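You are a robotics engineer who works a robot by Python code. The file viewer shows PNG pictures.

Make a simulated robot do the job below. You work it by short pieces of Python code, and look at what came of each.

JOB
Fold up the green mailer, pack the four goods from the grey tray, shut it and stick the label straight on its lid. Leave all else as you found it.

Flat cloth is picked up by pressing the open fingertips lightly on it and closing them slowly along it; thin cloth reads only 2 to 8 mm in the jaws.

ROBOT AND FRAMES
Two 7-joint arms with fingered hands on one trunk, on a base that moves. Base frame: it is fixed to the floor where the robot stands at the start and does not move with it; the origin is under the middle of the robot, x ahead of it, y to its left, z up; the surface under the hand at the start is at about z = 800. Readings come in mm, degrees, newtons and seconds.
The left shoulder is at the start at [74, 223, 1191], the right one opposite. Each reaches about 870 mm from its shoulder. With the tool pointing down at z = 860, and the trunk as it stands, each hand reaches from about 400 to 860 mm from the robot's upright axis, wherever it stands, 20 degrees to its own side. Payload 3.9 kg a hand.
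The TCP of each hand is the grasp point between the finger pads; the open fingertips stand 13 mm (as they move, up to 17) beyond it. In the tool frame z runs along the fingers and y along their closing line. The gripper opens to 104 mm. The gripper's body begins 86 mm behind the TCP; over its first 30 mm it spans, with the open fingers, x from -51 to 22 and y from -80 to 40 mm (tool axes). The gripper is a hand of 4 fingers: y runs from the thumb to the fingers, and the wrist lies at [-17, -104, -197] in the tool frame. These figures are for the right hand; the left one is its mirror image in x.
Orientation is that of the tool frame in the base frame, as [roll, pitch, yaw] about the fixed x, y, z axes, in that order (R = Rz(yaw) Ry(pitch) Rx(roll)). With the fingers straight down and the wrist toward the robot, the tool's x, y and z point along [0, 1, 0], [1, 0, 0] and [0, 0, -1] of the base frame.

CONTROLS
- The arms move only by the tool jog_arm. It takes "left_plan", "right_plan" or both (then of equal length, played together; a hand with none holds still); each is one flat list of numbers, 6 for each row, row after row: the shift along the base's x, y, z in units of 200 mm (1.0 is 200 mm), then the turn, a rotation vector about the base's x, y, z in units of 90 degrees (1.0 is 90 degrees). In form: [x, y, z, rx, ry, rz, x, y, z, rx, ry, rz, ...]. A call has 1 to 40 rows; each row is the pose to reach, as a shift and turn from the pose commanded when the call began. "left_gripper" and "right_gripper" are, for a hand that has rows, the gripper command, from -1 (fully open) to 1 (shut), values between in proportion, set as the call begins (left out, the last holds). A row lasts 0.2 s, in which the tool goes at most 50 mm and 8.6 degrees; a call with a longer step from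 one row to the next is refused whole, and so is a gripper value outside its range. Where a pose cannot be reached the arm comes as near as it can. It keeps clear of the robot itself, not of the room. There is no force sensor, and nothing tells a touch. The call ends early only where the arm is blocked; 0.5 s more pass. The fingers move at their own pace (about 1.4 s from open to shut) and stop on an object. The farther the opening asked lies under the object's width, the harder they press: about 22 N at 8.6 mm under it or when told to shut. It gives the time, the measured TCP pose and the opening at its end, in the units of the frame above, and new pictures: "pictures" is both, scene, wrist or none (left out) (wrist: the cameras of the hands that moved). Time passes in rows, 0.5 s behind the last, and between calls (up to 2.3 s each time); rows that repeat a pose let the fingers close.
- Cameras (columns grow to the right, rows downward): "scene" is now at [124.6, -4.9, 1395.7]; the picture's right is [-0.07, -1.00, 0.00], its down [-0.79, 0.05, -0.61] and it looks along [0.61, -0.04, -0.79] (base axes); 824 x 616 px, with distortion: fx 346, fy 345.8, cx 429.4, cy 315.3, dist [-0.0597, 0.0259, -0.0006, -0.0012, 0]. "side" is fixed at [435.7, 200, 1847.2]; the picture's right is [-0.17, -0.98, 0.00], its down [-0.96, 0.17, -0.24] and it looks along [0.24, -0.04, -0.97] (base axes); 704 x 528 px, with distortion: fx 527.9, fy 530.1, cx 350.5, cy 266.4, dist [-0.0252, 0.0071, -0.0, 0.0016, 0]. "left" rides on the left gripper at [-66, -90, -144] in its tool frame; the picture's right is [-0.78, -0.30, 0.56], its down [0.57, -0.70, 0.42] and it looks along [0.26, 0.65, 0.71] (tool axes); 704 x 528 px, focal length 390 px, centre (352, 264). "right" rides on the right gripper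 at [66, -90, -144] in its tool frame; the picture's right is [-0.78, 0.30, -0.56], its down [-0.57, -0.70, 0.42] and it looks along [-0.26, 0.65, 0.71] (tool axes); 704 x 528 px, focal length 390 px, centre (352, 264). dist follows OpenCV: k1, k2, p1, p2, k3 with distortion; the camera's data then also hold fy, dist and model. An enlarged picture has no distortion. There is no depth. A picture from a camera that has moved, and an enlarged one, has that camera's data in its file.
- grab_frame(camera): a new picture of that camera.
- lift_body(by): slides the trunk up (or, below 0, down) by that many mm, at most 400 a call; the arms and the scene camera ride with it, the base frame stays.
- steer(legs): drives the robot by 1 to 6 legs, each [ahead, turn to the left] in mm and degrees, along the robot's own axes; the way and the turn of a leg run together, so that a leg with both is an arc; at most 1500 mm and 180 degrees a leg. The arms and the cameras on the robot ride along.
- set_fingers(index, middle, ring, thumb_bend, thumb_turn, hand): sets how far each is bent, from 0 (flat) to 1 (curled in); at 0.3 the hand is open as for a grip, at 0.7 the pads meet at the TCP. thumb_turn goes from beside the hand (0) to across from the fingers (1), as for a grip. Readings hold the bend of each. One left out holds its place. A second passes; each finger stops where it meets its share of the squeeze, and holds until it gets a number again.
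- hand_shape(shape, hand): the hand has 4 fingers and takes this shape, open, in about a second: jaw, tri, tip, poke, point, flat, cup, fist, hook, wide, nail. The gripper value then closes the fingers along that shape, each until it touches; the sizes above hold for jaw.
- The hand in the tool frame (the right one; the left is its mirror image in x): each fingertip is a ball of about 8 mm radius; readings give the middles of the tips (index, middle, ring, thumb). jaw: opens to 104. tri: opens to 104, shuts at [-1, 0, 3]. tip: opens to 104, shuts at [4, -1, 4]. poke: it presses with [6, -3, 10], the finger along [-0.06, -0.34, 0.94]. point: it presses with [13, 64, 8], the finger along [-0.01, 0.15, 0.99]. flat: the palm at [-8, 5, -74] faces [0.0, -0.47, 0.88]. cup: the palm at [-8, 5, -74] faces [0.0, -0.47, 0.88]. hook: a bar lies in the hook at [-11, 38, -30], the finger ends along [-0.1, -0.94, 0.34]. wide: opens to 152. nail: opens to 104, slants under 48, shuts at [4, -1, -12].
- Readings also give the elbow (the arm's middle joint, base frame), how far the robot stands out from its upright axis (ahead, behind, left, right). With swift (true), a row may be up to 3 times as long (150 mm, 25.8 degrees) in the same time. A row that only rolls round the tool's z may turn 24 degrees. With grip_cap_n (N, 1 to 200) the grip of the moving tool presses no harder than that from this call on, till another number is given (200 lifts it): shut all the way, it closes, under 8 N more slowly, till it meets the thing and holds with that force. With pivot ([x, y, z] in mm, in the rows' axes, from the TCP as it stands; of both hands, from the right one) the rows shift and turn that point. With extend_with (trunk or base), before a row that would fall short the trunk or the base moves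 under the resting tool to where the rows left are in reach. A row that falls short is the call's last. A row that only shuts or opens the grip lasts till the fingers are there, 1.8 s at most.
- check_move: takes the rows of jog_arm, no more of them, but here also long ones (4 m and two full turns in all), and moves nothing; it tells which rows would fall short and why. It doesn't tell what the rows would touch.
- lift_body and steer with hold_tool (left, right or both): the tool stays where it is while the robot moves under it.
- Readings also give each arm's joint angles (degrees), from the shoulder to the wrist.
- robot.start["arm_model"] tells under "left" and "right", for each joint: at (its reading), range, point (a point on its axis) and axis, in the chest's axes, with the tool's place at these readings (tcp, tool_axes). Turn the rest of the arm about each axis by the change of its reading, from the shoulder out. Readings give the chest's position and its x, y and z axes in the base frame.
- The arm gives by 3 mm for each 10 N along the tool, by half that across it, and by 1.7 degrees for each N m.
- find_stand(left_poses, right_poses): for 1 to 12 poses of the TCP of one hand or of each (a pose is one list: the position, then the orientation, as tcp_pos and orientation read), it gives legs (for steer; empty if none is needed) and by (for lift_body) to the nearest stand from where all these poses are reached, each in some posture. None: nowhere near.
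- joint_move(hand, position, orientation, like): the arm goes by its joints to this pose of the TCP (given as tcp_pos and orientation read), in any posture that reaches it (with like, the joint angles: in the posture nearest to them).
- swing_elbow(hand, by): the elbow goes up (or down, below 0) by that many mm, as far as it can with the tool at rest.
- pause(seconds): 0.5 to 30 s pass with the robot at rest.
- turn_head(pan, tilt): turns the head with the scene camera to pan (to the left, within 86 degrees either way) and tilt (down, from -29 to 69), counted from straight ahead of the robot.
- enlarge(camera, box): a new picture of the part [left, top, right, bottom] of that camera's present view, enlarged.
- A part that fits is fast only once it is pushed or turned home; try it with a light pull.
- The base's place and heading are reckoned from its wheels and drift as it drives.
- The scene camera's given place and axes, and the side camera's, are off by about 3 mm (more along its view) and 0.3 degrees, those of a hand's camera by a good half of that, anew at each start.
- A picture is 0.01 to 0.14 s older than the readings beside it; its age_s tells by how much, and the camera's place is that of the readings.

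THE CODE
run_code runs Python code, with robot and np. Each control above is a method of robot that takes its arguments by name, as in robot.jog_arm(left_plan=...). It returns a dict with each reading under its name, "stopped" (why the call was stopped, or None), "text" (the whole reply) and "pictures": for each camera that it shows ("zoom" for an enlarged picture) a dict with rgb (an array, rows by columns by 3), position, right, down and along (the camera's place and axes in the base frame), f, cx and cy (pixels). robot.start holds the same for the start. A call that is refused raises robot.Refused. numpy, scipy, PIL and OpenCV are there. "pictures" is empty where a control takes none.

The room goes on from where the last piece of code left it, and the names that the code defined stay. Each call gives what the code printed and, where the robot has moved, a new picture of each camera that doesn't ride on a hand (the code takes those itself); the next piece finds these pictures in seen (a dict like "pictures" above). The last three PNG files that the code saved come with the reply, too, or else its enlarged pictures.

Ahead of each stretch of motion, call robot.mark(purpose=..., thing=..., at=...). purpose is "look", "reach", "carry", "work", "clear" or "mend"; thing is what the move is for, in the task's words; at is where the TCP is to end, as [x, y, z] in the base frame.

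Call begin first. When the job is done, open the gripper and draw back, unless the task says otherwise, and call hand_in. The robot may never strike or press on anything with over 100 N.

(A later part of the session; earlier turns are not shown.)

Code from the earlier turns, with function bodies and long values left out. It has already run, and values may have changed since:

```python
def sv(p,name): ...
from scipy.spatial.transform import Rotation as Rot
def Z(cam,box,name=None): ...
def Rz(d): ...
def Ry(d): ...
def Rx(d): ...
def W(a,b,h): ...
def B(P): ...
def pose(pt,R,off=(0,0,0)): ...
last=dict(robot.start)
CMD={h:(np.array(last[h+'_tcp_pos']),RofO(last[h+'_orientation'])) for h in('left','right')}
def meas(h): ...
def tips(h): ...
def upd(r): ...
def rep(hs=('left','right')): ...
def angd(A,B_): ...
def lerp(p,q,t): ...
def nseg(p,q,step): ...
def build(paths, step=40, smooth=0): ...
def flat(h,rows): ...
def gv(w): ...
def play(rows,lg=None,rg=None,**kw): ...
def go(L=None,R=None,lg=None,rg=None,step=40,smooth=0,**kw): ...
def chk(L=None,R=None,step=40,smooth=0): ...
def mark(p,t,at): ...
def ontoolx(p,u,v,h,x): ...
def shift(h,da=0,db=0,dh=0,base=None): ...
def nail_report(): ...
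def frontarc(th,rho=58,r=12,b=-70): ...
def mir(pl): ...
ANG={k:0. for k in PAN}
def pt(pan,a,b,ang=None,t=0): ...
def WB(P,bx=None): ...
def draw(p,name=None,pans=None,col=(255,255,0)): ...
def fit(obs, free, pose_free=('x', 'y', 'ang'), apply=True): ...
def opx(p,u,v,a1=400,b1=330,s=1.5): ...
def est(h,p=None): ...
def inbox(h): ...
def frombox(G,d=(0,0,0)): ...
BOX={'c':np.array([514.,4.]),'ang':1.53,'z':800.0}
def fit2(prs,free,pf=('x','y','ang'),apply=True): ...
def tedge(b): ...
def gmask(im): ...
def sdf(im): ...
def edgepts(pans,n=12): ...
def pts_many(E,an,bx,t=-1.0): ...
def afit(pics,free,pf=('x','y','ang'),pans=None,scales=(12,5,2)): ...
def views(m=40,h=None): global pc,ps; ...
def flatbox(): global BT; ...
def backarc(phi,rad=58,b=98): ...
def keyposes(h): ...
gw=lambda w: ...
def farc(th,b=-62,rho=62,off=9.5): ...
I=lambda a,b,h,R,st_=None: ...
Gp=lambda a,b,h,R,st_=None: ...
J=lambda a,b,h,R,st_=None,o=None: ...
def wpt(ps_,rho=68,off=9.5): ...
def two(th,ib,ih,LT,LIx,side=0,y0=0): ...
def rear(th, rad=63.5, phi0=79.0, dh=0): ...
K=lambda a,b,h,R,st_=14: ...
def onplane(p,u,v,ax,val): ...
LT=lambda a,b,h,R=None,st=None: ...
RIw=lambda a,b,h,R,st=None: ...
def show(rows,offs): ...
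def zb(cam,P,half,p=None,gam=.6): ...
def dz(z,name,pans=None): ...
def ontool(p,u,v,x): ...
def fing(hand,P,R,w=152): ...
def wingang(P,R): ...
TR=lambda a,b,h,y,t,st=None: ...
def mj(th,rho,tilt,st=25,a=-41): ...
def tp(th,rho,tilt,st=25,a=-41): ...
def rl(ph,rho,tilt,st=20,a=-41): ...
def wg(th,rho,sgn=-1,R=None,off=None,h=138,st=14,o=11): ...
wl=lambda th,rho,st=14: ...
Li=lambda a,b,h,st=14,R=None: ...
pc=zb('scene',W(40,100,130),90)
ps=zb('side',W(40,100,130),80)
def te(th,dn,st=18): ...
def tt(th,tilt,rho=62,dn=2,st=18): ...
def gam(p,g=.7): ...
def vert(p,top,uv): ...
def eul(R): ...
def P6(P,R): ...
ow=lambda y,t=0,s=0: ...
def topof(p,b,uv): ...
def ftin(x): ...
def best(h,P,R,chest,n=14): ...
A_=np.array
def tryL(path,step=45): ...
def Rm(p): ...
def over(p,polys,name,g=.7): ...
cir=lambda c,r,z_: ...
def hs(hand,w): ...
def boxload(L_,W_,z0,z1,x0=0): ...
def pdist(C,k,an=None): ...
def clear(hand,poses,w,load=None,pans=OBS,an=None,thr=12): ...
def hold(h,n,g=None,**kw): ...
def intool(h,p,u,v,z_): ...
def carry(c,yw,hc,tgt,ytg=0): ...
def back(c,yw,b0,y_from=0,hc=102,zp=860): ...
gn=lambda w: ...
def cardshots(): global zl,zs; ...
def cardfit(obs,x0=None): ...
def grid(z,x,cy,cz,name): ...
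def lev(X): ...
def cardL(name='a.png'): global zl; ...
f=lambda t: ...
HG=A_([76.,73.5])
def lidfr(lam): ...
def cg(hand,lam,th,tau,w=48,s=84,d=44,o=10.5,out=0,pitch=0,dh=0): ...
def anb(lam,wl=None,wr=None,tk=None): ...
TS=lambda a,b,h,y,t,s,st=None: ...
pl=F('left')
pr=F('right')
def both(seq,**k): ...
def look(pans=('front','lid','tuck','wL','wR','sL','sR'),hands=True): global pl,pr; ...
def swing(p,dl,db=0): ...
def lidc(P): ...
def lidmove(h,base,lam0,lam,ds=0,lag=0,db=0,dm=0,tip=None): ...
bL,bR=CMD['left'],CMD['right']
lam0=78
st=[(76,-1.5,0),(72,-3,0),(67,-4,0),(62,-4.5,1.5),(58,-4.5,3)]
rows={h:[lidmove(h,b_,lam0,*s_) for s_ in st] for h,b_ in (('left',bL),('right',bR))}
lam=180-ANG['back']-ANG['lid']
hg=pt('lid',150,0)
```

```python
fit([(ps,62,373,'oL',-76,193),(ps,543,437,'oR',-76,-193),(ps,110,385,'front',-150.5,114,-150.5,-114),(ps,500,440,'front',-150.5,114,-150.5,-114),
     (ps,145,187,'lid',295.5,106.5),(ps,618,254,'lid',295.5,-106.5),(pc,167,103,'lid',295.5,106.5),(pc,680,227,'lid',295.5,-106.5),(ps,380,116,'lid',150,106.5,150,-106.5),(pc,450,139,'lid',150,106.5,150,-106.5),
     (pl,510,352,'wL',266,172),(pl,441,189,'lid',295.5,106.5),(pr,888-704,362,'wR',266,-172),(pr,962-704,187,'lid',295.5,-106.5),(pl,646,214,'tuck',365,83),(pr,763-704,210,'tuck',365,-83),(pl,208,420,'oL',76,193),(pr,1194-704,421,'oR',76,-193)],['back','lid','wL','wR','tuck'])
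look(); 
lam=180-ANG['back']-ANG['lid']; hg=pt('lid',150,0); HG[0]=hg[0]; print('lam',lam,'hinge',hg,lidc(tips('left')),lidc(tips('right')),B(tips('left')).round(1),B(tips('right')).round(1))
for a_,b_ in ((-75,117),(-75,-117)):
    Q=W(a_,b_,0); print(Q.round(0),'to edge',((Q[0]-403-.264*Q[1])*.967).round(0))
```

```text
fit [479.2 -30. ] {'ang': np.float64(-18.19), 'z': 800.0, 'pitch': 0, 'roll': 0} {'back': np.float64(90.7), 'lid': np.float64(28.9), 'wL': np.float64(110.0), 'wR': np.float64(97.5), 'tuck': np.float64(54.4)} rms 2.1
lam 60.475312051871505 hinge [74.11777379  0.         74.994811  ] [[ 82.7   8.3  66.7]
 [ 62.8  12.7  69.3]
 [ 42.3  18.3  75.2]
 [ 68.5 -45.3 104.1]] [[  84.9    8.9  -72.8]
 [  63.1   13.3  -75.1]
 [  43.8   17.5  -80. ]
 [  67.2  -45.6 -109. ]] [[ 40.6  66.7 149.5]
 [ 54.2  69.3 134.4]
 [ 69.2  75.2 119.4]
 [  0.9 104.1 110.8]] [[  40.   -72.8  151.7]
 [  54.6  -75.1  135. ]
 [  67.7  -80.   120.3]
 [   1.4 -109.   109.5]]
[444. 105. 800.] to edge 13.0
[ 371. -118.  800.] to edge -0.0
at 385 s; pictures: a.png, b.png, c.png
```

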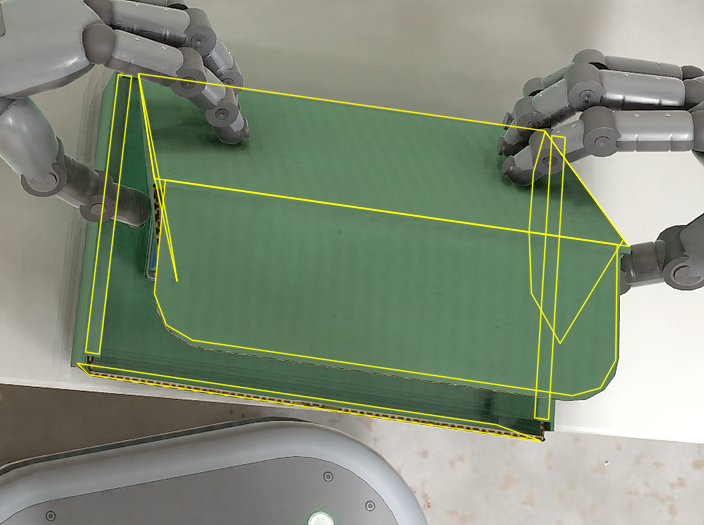

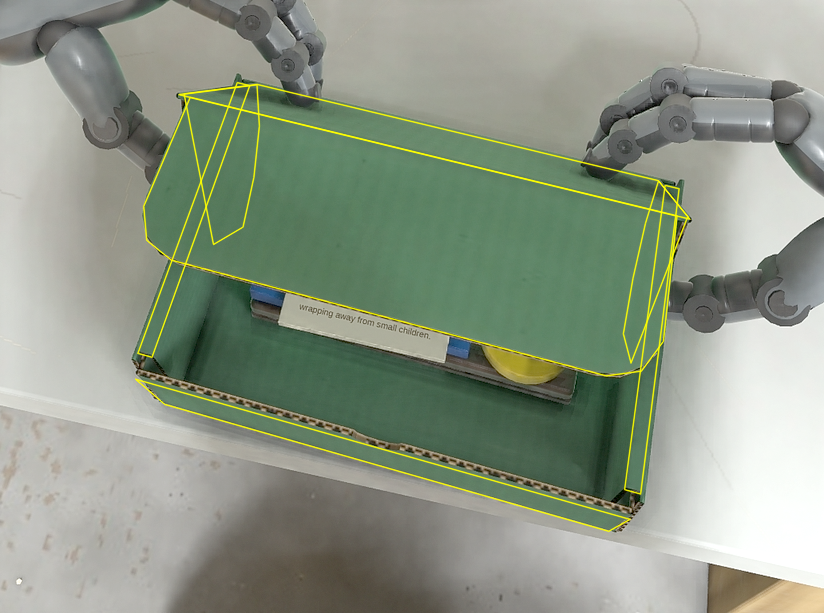

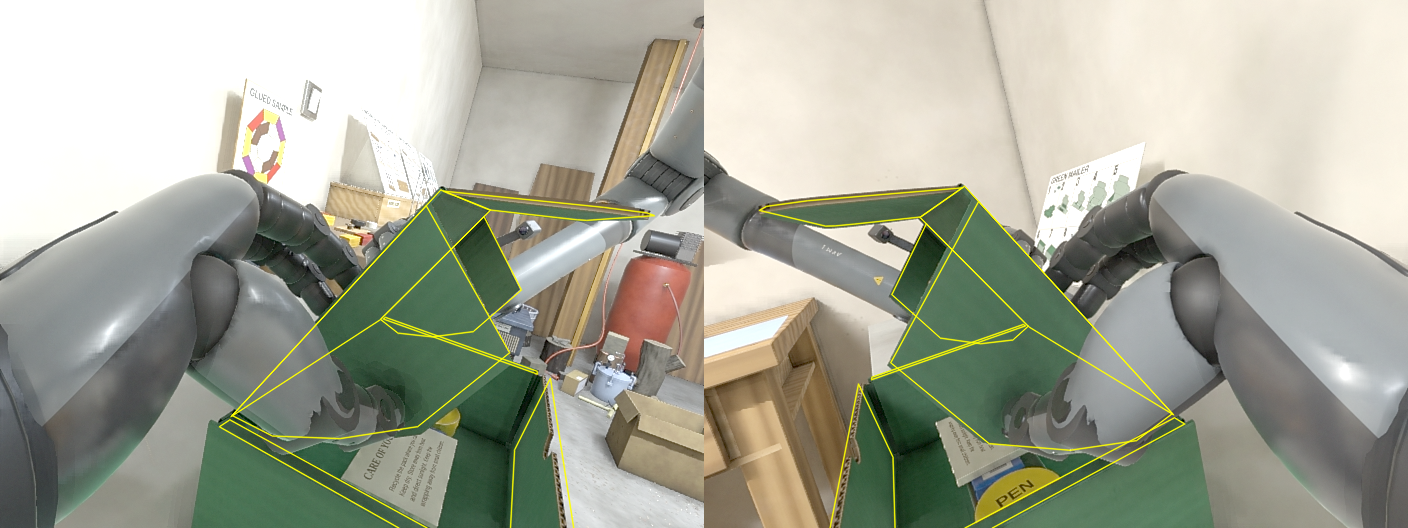

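```python
HG[:]=(74.3,74.5)
bL,bR=CMD['left'],CMD['right']; lam0=60.5
st=[(57,-.5,2),(52,-1,6),(47,-1,10),(43,-1,13),(40,-1,15.5)]
rows={h:[lidmove(h,b_,lam0,*s_,db=(1.5 if h=='left' else 0)*(i+1)/5) for i,s_ in enumerate(st)] for h,b_ in (('left',bL),('right',bR))}
for h in rows: print([B(p[0]+p[1]@A_(last[h+'_fingertips'][3])).round(0).tolist() for p in rows[h]])
r=play(rows); rep()
ANG.update(anb(40,103,98)); look()
```

```text
[[-1.0, 103.0, 108.0], [-6.0, 103.0, 103.0], [-12.0, 104.0, 98.0], [-15.0, 104.0, 94.0], [-18.0, 104.0, 91.0]]
[[-2.0, -109.0, 104.0], [-7.0, -109.0, 99.0], [-12.0, -109.0, 94.0], [-16.0, -109.0, 90.0], [-18.0, -109.0, 87.0]]
t 386.9 stopped None
left tcp [510.6  56.2 909.9] box [  3.   91.7 109.9] meas-cmd(box) [-1.5  2.8 -1.1] rot [0.3 0.4 0.5] w 51.0 [0.5, 0.51, 0.51, 0.51, 1.0]
   tips box [[15.9, 69.7, 133.7], [30.8, 72.1, 118.6], [47.1, 77.9, 104.9], [-19.0, 107.6, 88.7]] q [27.7, 54.4, -74.5, 84.1, -11.9, 63.2, 89.9]
right tcp [ 453.9 -119.5  910.3] box [  3.9 -92.9 110.3] meas-cmd(box) [-0.3  1.   2.4] rot [ 0.  -0.1 -0.3] w 49.7 [0.52, 0.5, 0.51, 0.5, 1.0]
   tips box [[16.2, -72.9, 134.3], [31.9, -73.8, 119.3], [46.3, -78.7, 105.8], [-18.8, -107.7, 89.0]] q [-27.6, 51.1, -31.6, 105.4, -20.0, 47.1, 81.7]
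at 387 s; pictures: scene, side, a.png, b.png, c.png
```

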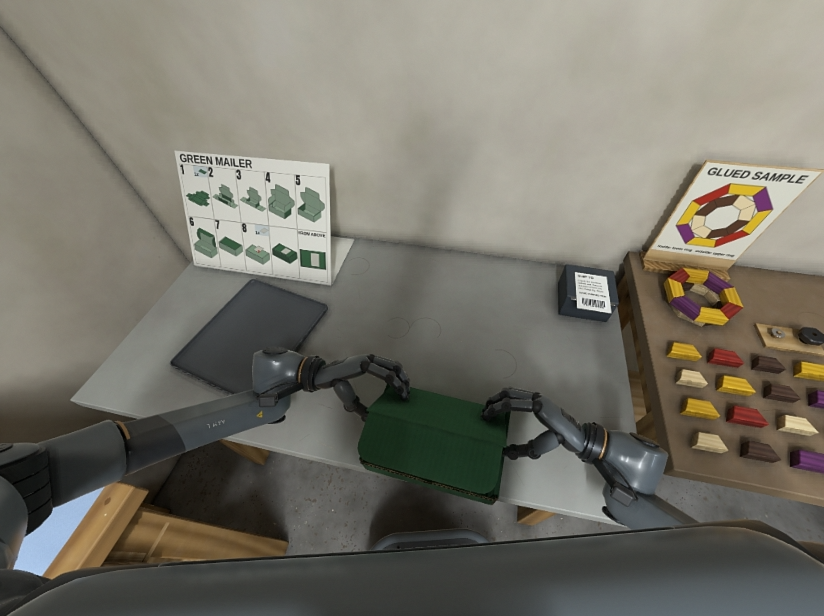

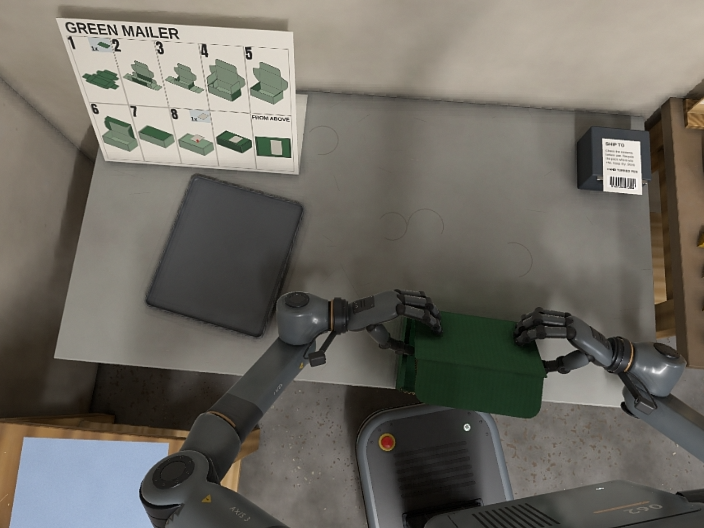

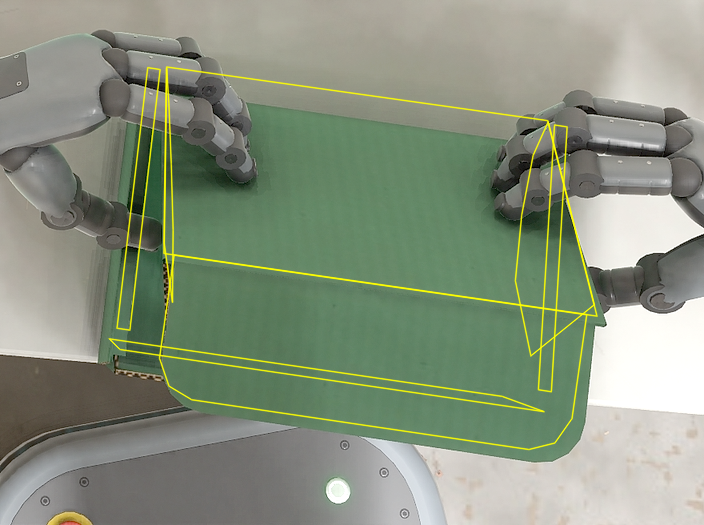

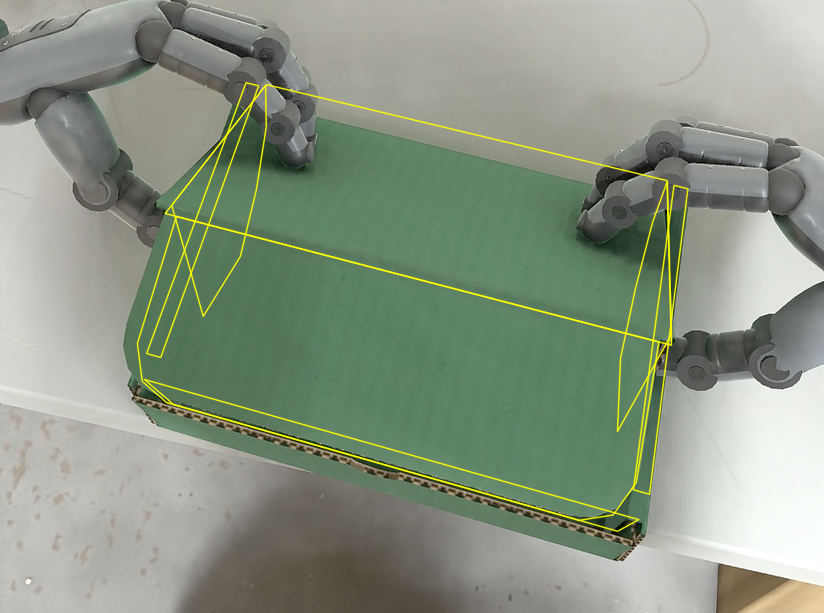

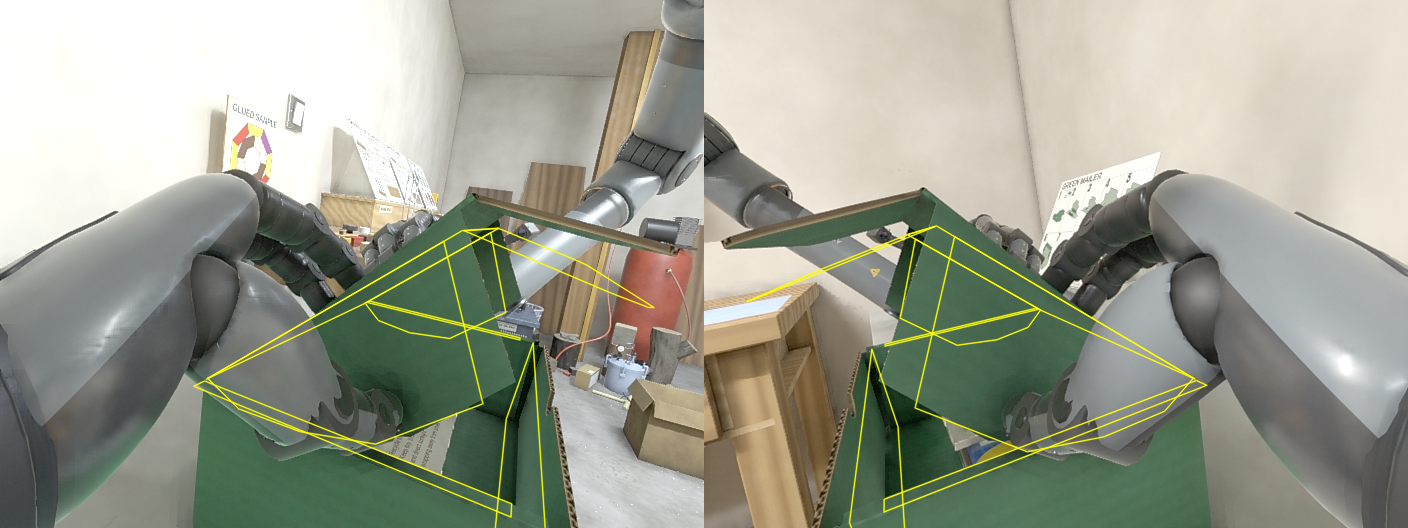

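```python
ANG.update(anb(47))
obs=[(ps,106,365,'oL',-76,193),(ps,116,372,'front',-150.5,114),(ps,165,254,'lid',295.5,106.5),(ps,605,325,'lid',295.5,-106.5),(pc,157,205,'lid',295.5,106.5),(pc,673,342,'lid',295.5,-106.5),(ps,380,121,'lid',150,106.5,150,-106.5),(pc,450,150,'lid',150,106.5,150,-106.5),
     (pc,135,393,'front',-150.5,114),(pc,636,543,'front',-150.5,-114),(pc,620,560,'base',-75,-117),(pc,155,424,'base',-75,117),
     (pl,517,380,'wL',266,172),(pl,475,196,'lid',295.5,106.5),(pr,883-704,389,'wR',266,-172),(pr,923-704,190,'lid',295.5,-106.5),(pl,674,251,'tuck',365,83),(pr,726-704,244,'tuck',365,-83),(pl,539,344,'oR',-76,-193),(pr,864-704,348,'oL',-76,193)]
fit(obs,['back','lid','wL','wR','tuck','front'],('x','y','ang','pitch'),apply=False)
fit(obs,['back','lid','wL','wR','tuck','front'])
look(('front','lid','tuck','wL','wR','sL','sR','oL','oR')); 
lam=180-ANG['back']-ANG['lid']; hg=pt('lid',150,0); HG[0]=hg[0]; print('lam',lam,'hinge',hg,lidc(tips('left')),lidc(tips('right')),B(tips('left')).round(1),B(tips('right')).round(1))
for a_,b_ in ((-75,117),(-75,-117)):
    Q=W(a_,b_,0); print(Q.round(0),'to edge',((Q[0]-403-.264*Q[1])*.967).round(0))
```

```text
fit [467.8 -25.2] {'ang': np.float64(-18.2), 'z': 800.0, 'pitch': np.float64(0.72), 'roll': 0} {'back': np.float64(90.6), 'lid': np.float64(42.3), 'wL': np.float64(100.3), 'wR': np.float64(86.6), 'tuck': np.float64(54.2), 'front': np.float64(86.9)} rms 1.8
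fit [467.1 -25.1] {'ang': np.float64(-18.19), 'z': 800.0, 'pitch': 0, 'roll': 0} {'back': np.float64(91.0), 'lid': np.float64(42.4), 'wL': np.float64(101.0), 'wR': np.float64(87.9), 'tuck': np.float64(53.9), 'front': np.float64(86.6)} rms 1.8
lam 46.6445376585316 hinge [73.71553476  0.         74.98900019] [[ 73.9   8.1  68.8]
 [ 52.6   8.5  71.1]
 [ 31.5  11.   76.9]
 [ 65.1 -48.2 106.7]] [[  74.     8.7  -73.9]
 [  52.4    9.8  -74.8]
 [  32.7   11.   -79.7]
 [  65.2  -47.9 -108.6]] [[ 28.8  68.8 133.7]
 [ 43.8  71.1 118.6]
 [ 60.1  76.9 104.9]
 [ -6.  106.7  88.7]] [[  29.2  -73.9  134.3]
 [  44.9  -74.8  119.3]
 [  59.3  -79.7  105.8]
 [  -5.9 -108.6   89. ]]
[432. 110. 800.] to edge 0.0
[ 359. -113.  800.] to edge -13.0
at 387 s; pictures: a.png, b.png, c.png
```

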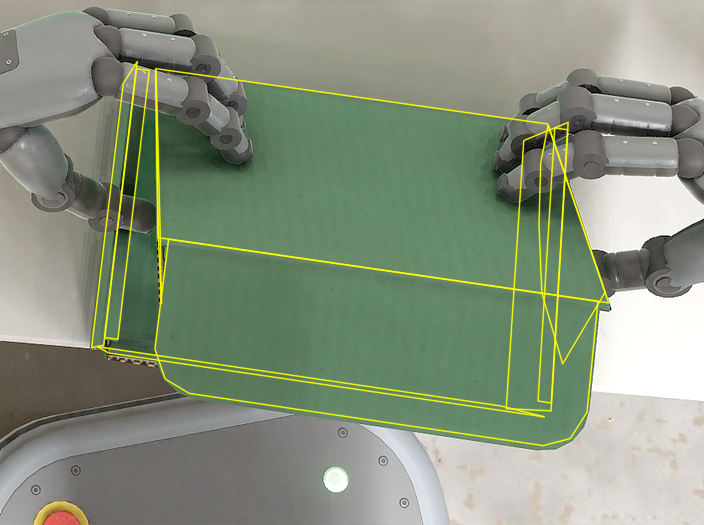

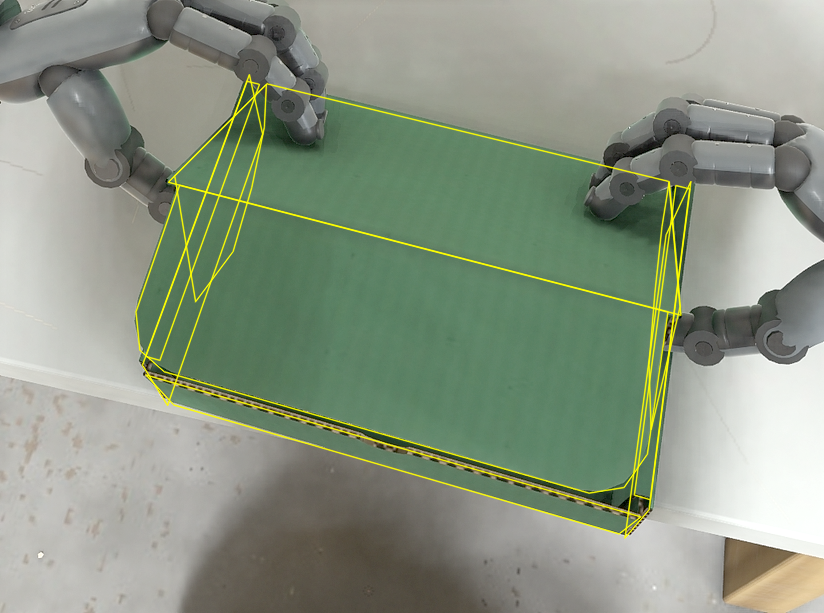

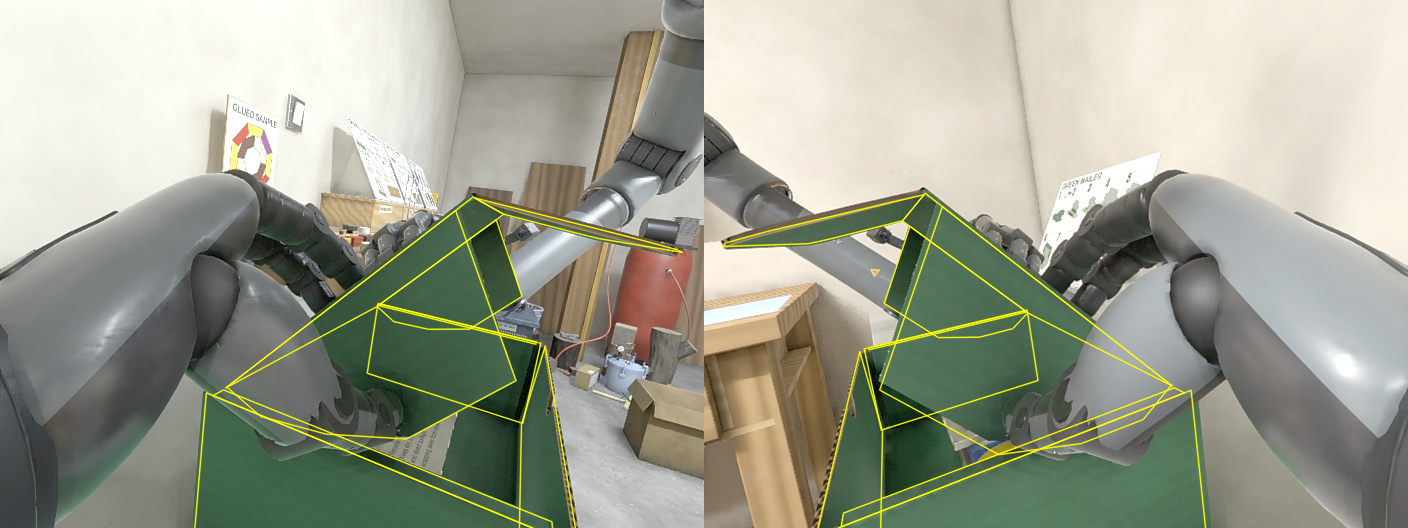

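```python
bL,bR=CMD['left'],CMD['right']
mark('mend','mailer',shift('right',60)[0])
rows={h:[shift(h,d,0,0.6) for d in (4,11,20)] for h in ('left','right')}
r=play(rows); rep()
BOX['c']=W(20,0,0)[:2]; look(('front','lid','tuck','wL','wR','sL','sR'))
```

```text
t 388.0 stopped None
left tcp [529.5  49.4 910. ] box [ 36.   90.2 110. ] meas-cmd(box) [-1.5  2.2 -1.6] rot [0.7 0.6 0.5] w 49.3 [0.51, 0.51, 0.51, 0.51, 1.0]
   tips box [[48.2, 68.2, 132.8], [63.0, 70.9, 117.6], [80.1, 76.4, 104.7], [12.4, 106.3, 91.6]] q [30.2, 51.7, -74.9, 80.0, -11.4, 64.3, 91.1]
right tcp [ 473.4 -125.1  908. ] box [ 37.2 -93.1 108. ] meas-cmd(box) [-0.1  1.7 -0.5] rot [-0.  -0.1 -0.2] w 49.8 [0.52, 0.51, 0.51, 0.5, 1.0]
   tips box [[49.4, -72.0, 131.8], [64.6, -74.9, 116.7], [79.5, -78.9, 103.5], [13.2, -108.3, 88.9]] q [-24.2, 51.2, -32.1, 103.3, -19.2, 47.3, 83.3]
at 388 s; pictures: scene, side, a.png, b.png, c.png
```

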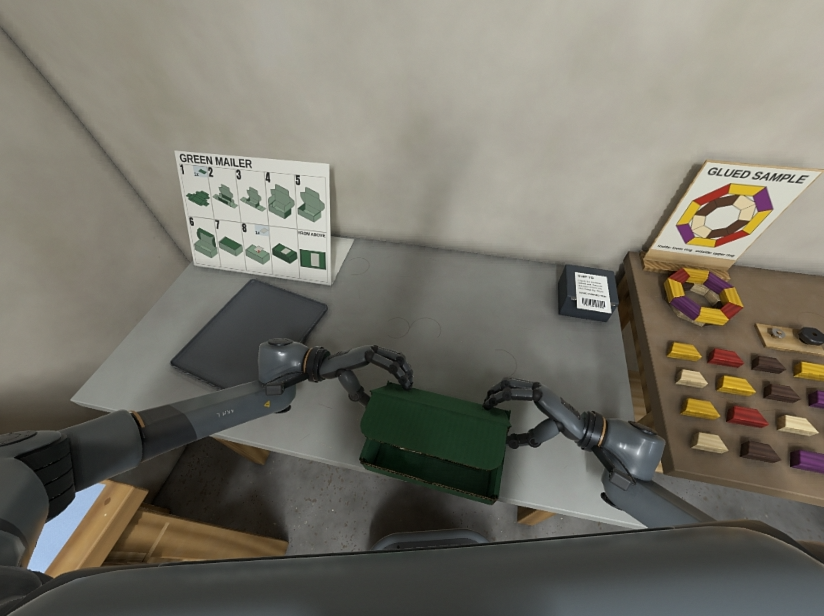

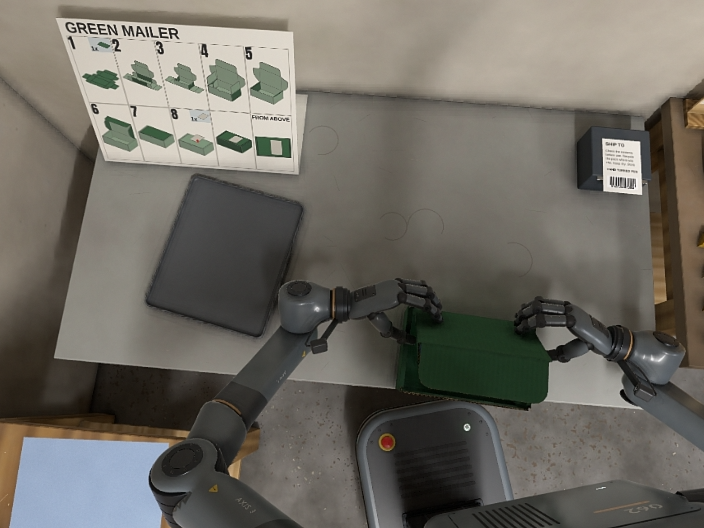

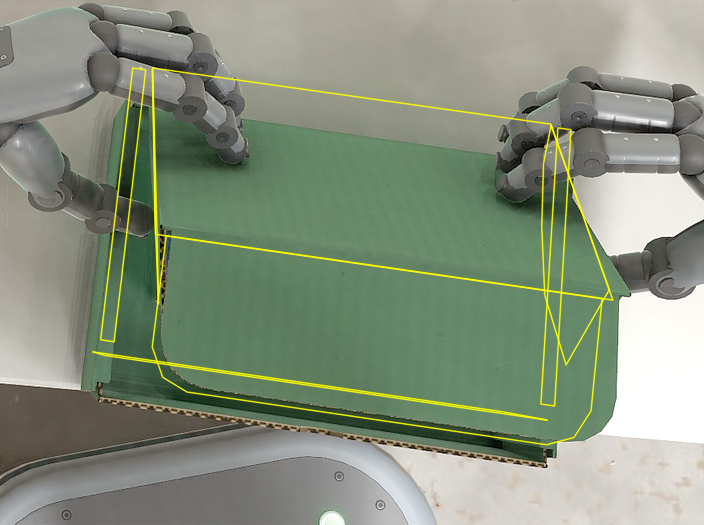

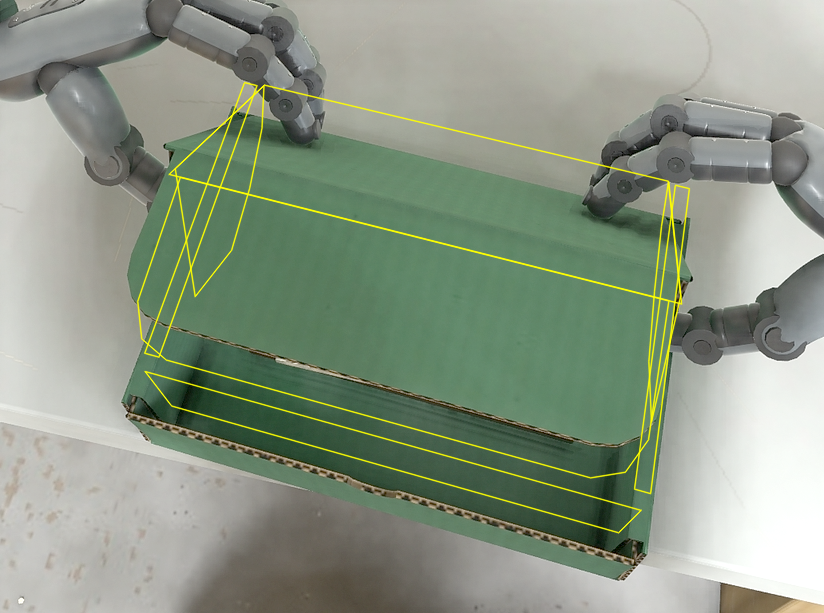

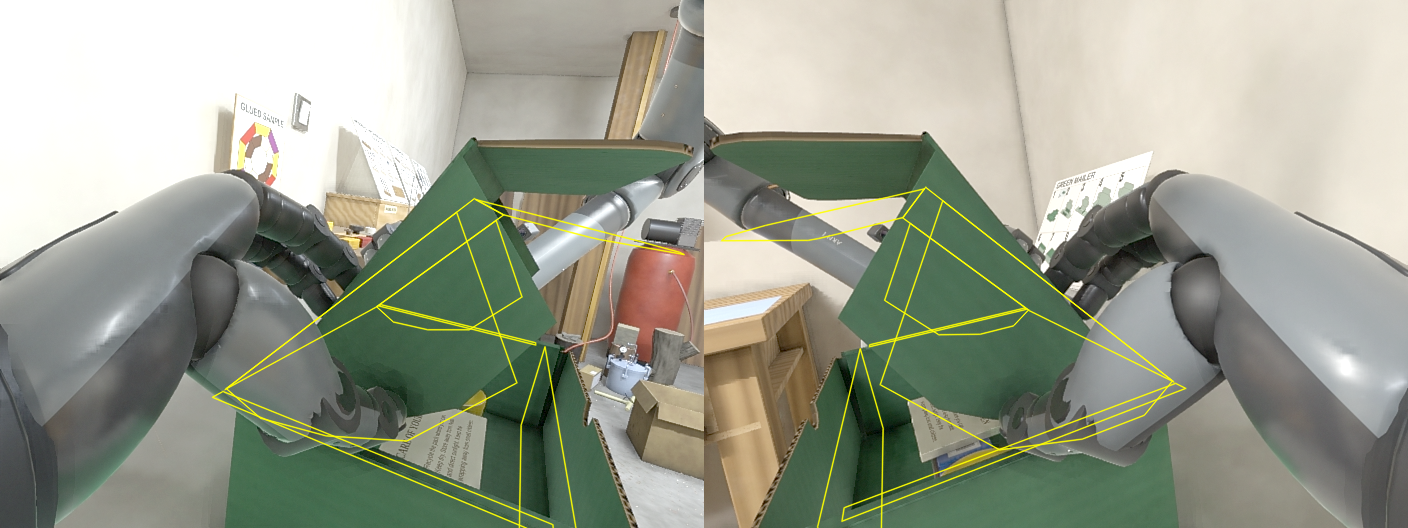

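```python
BOX['c']=W(-20,0,0)[:2]; ANG.update(anb(58,101,98))
obs=[(ps,88,389,'oL',-76,193),(ps,99,400,'front',-150.5,114),(ps,548,464,'front',-150.5,-114),(ps,161,228,'lid',295.5,106.5),(ps,630,294,'lid',295.5,-106.5),(pc,165,146,'lid',295.5,106.5),(pc,693,279,'lid',295.5,-106.5),(ps,380,138,'lid',150,106.5,150,-106.5),(pc,450,162,'lid',150,106.5,150,-106.5),
     (pc,128,412,'front',-150.5,114),(pc,636,565,'front',-150.5,-114),(pc,620,580,'base',-75,-117),(pc,147,440,'base',-75,117),
     (pl,554,320,'wL',266,172),(pl,475,140,'lid',295.5,106.5),(pr,838-704,318,'wR',266,-172),(pr,925-704,134,'lid',295.5,-106.5),(pl,691,150,'tuck',365,83),(pr,711-704,145,'tuck',365,-83)]
fit(obs,['back','lid','tuck','front'])
lam=180-ANG['back']-ANG['lid']; hg=pt('lid',150,0); HG[0]=hg[0]; print('lam',lam,'hinge',hg,lidc(tips('left')),lidc(tips('right')),B(tips('left')).round(1),B(tips('right')).round(1))
for a_,b_ in ((-75,117),(-75,-117)):
    Q=W(a_,b_,0); print(Q.round(0),'to edge',((Q[0]-403-.264*Q[1])*.967).round(0))
z1=Z('left',[300,350,480,485]); z2=Z('right',[224,350,404,485]); sv(np.hstack([gam(z1,.5),gam(z2,.5)]),'a.png')
```

```text
fit [466.8 -25.1] {'ang': np.float64(-18.39), 'z': 800.0, 'pitch': 0, 'roll': 0} {'back': np.float64(90.8), 'lid': np.float64(30.8), 'tuck': np.float64(52.8), 'front': np.float64(85.9)} rms 1.9
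lam 58.37339478029537 hinge [73.95330398  0.         74.99269583] [[ 63.1   8.7  68.5]
 [ 42.4  13.4  71.3]
 [ 22.5  21.1  76.9]
 [ 46.9 -43.5 106.6]] [[  61.4    9.7  -71.6]
 [  40.5   14.6  -74.5]
 [  21.4   20.4  -78.4]
 [  43.7  -43.6 -108.1]] [[ 48.2  68.5 132.8]
 [ 63.1  71.3 117.6]
 [ 80.1  76.9 104.7]
 [ 12.3 106.6  91.6]] [[  50.   -71.6  131.8]
 [  65.2  -74.5  116.7]
 [  80.1  -78.4  103.5]
 [  13.9 -108.1   88.9]]
[433. 110. 800.] to edge 1.0
[ 359. -113.  800.] to edge -14.0
at 388 s; pictures: a.png
```

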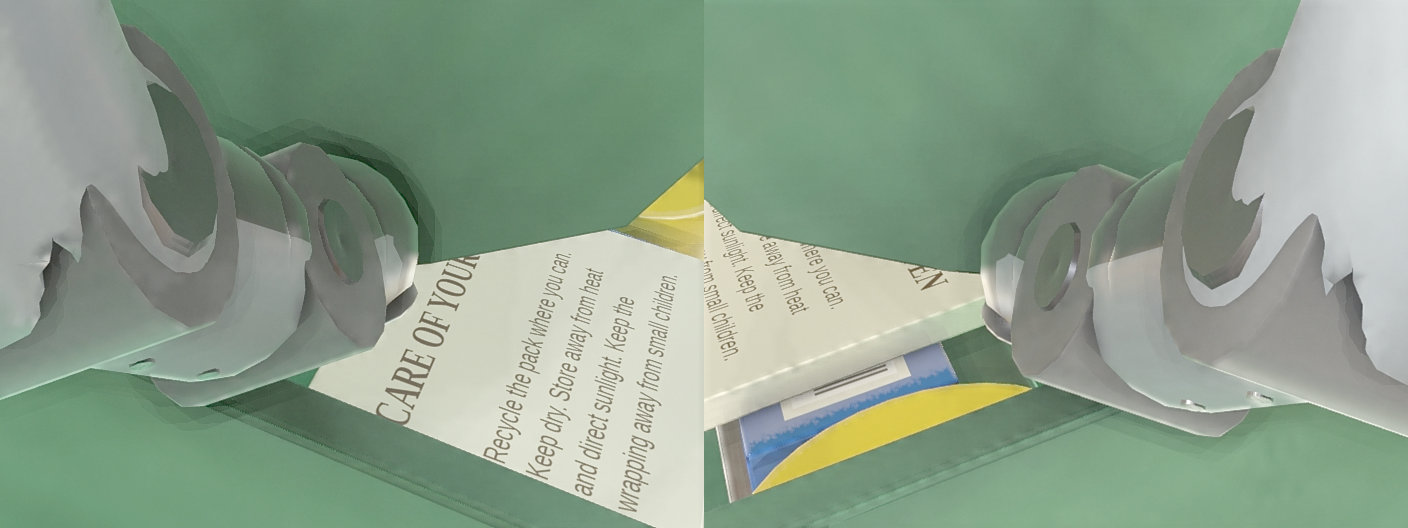

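```python
HG[:]=(74,75)
bs={h:CMD[h] for h in ('left','right')}; tp={h:A_(last[h+'_fingertips'][0]) for h in bs}
off={h:meas(h)[0]-CMD[h][0] for h in bs}
b_i={h:B(CMD[h][0]+CMD[h][1]@tp[h])[1] for h in bs}
def idx(h,lam,s,roll,m_=9.3,db=0):
    u,m=lidfr(lam); X=A_([HG[0],b_i[h]+db,HG[1]])+u*s+m*m_; ax=Rz(BOX['ang'])@A_([0,1.,0])
    return pose(W(*X),Rot.from_rotvec(-ax*np.radians(roll)).as_matrix()@bs[h][1],tp[h])
st=[(68,72,0),(74,95,0),(73,116,0),(67,122,0),(60,121,3),(53,120,7),(47,119.5,11)]
rows={h:[idx(h,*s_,db=(1 if h=='left' else 0)) for s_ in st] for h in bs}
for h in rows: print([B(p[0]+p[1]@A_(last[h+'_fingertips'][3])).round(0).tolist() for p in rows[h]])
mark('work','mailer lid',rows['right'][-1][0])
r=play(rows); rep()
ANG.update(anb(47)); look()
```

```text
[[21.0, 105.0, 103.0], [22.0, 105.0, 127.0], [14.0, 105.0, 147.0], [-0.0, 105.0, 149.0], [-11.0, 105.0, 141.0], [-20.0, 105.0, 131.0], [-27.0, 105.0, 121.0]]
[[20.0, -110.0, 102.0], [21.0, -110.0, 126.0], [13.0, -110.0, 146.0], [-1.0, -110.0, 148.0], [-12.0, -110.0, 140.0], [-21.0, -110.0, 129.0], [-28.0, -110.0, 120.0]]
t 389.9 stopped None
left tcp [487.   65.5 942.6] box [ -9.4  92.4 142.6] meas-cmd(box) [-1.6  3.1 -1.2] rot [0.5 0.6 0.3] w 49.4 [0.5, 0.51, 0.51, 0.52, 1.0]
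   tips box [[-0.6, 69.7, 167.4], [15.6, 73.1, 155.3], [34.9, 78.6, 145.9], [-27.7, 108.0, 119.4]] q [22.7, 61.5, -69.3, 95.3, -13.6, 61.5, 81.4]
right tcp [ 429.  -111.9  943. ] box [ -8.5 -94.3 143. ] meas-cmd(box) [-0.4  0.3 -0.1] rot [-0.2 -0.   0. ] w 48.1 [0.5, 0.51, 0.51, 0.55, 1.0]
   tips box [[-1.2, -73.0, 169.3], [16.7, -75.8, 156.7], [33.8, -79.7, 146.5], [-25.0, -108.4, 119.9]] q [-36.3, 51.5, -26.3, 114.6, -24.4, 46.6, 73.5]
at 390 s; pictures: scene, side, a.png, b.png, c.png
```

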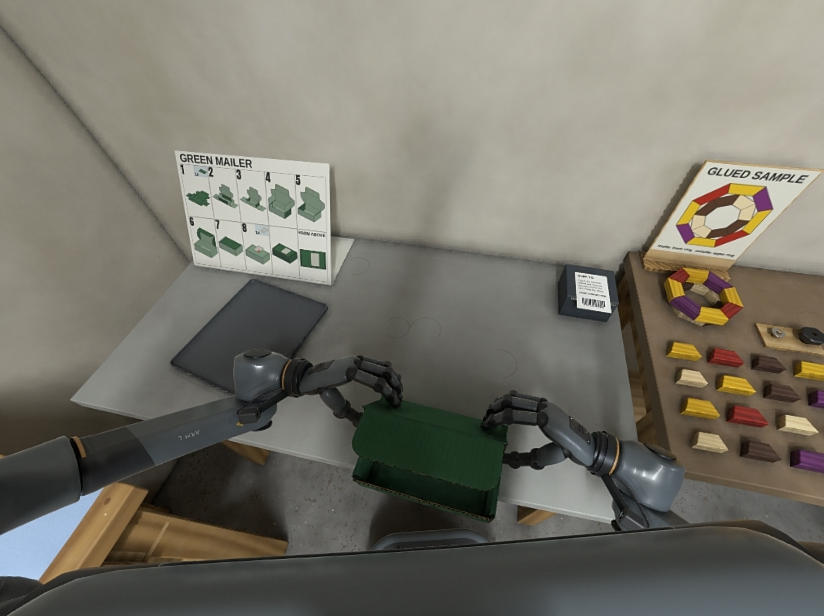

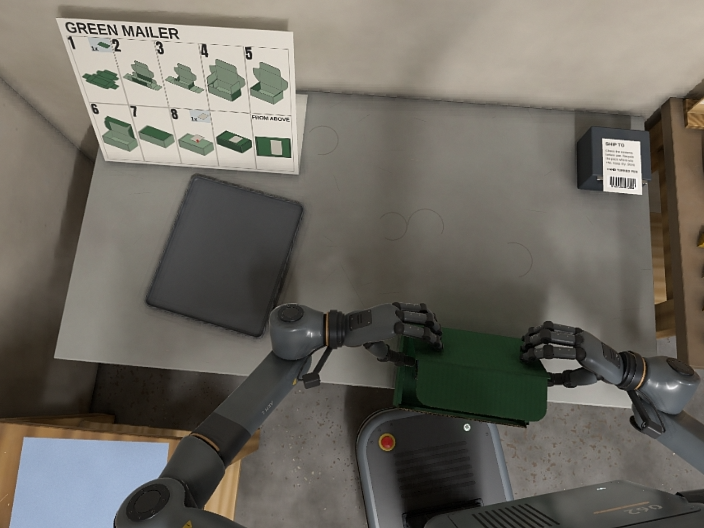

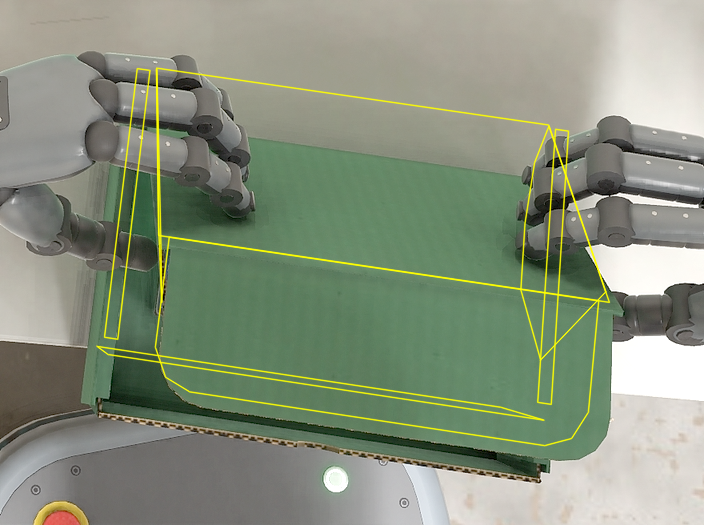

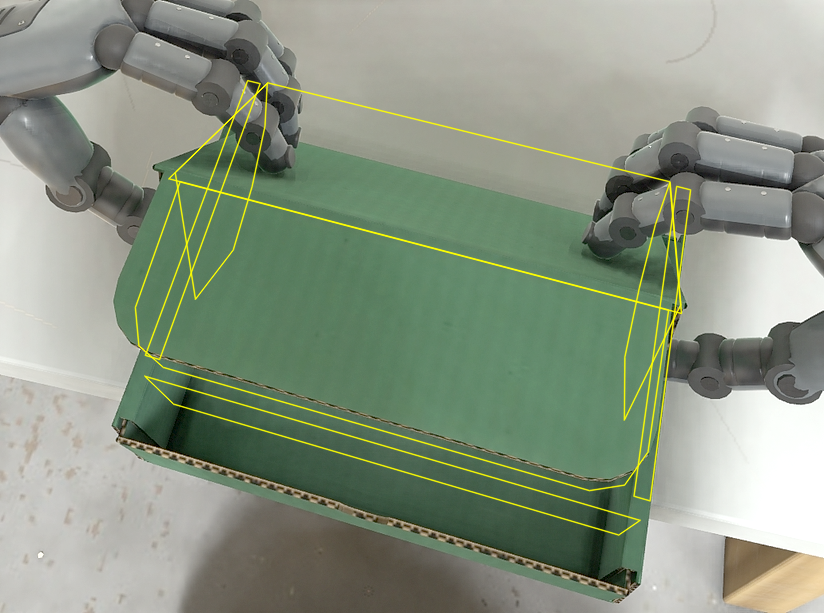

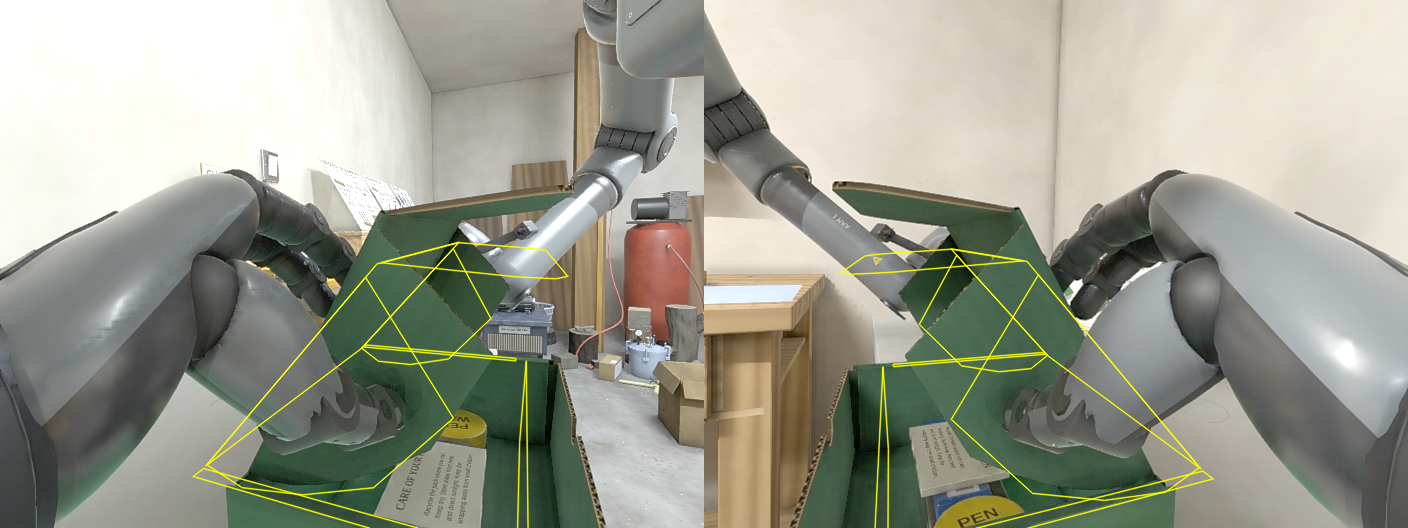

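```python
BOX['c']=W(-32,0,0)[:2]; ANG.update(anb(61,101,98))
obs=[(ps,90,403,'oL',-76,193),(ps,99,414,'front',-150.5,114),(ps,540,481,'front',-150.5,-114),(ps,163,246,'lid',295.5,106.5),(ps,623,312,'lid',295.5,-106.5),(pc,155,166,'lid',295.5,106.5),(pc,687,304,'lid',295.5,-106.5),(ps,380,157,'lid',150,106.5,150,-106.5),(pc,450,178,'lid',150,106.5,150,-106.5),
     (pc,118,436,'front',-150.5,114),(pc,628,589,'front',-150.5,-114),(pc,615,602,'base',-75,-117),(pc,140,460,'base',-75,117),
     (pl,489,351,'wL',266,172),(pl,383,212,'lid',295.5,106.5),(pr,905-704,356,'wR',266,-172),(pr,1018-704,209,'lid',295.5,-106.5),(pl,570,187,'tuck',365,83),(pr,836-704,185,'tuck',365,-83),(pl,229,489,'oL',76,193),(pr,1172-704,487,'oR',76,-193),(pl,553,361,'oR',-76,-193),(pr,852-704,365,'oL',-76,193)]
fit(obs,['back','lid','tuck','front'],('x','y','ang','pitch'),apply=False)
fit(obs,['back','lid','tuck','front'])
lam=180-ANG['back']-ANG['lid']; hg=pt('lid',150,0); HG[0]=hg[0]; print('lam',lam,'hinge',hg,lidc(tips('left')),lidc(tips('right')),B(tips('left')).round(1),B(tips('right')).round(1))
for a_,b_ in ((-75,117),(-75,-117),(0,0)):
    Q=W(a_,b_,0); print(Q.round(0),'to edge',((Q[0]-403-.264*Q[1])*.967).round(0))
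z1=Z('left',[215,400,385,528]); z2=Z('right',[319,400,489,528]); sv(np.hstack([gam(z1,.45),gam(z2,.45)]),'a.png')
z1=Z('left',[340,230,580,410]); z2=Z('right',[124,230,364,410]); sv(np.hstack([gam(z1,.45),gam(z2,.45)]),'b.png')
z=zb('side',W(40,110,80),35); dz(z,'c.png')
```

```text
fit [440.3 -15.2] {'ang': np.float64(-18.35), 'z': 800.0, 'pitch': np.float64(0.08), 'roll': 0} {'back': np.float64(91.7), 'lid': np.float64(28.1), 'tuck': np.float64(54.0), 'front': np.float64(85.6)} rms 2.1
fit [440.2 -15.2] {'ang': np.float64(-18.35), 'z': 800.0, 'pitch': 0, 'roll': 0} {'back': np.float64(91.8), 'lid': np.float64(28.1), 'tuck': np.float64(54.0), 'front': np.float64(85.5)} rms 2.1
lam 60.071377228946346 hinge [72.63272693  0.         74.96263081] [[102.4   7.3  68.6]
 [ 83.8  15.3  72. ]
 [ 66.1  27.3  77.4]
 [ 74.3 -40.2 106.9]] [[ 104.4    7.6  -74.1]
 [  84.6   16.8  -76.9]
 [  67.2   26.6  -80.8]
 [  73.5  -37.7 -109.5]] [[ 27.9  68.6 167.4]
 [ 44.1  72.  155.3]
 [ 63.3  77.4 145.9]
 [  0.7 106.9 119.4]] [[  27.2  -74.1  169.3]
 [  45.   -76.9  156.7]
 [  62.2  -80.8  146.5]
 [   3.3 -109.5  119.9]]
[406. 119. 800.] to edge -28.0
[ 332. -103.  800.] to edge -42.0
[440. -15. 800.] to edge 40.0
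at 390 s; pictures: a.png, b.png, c.png
```

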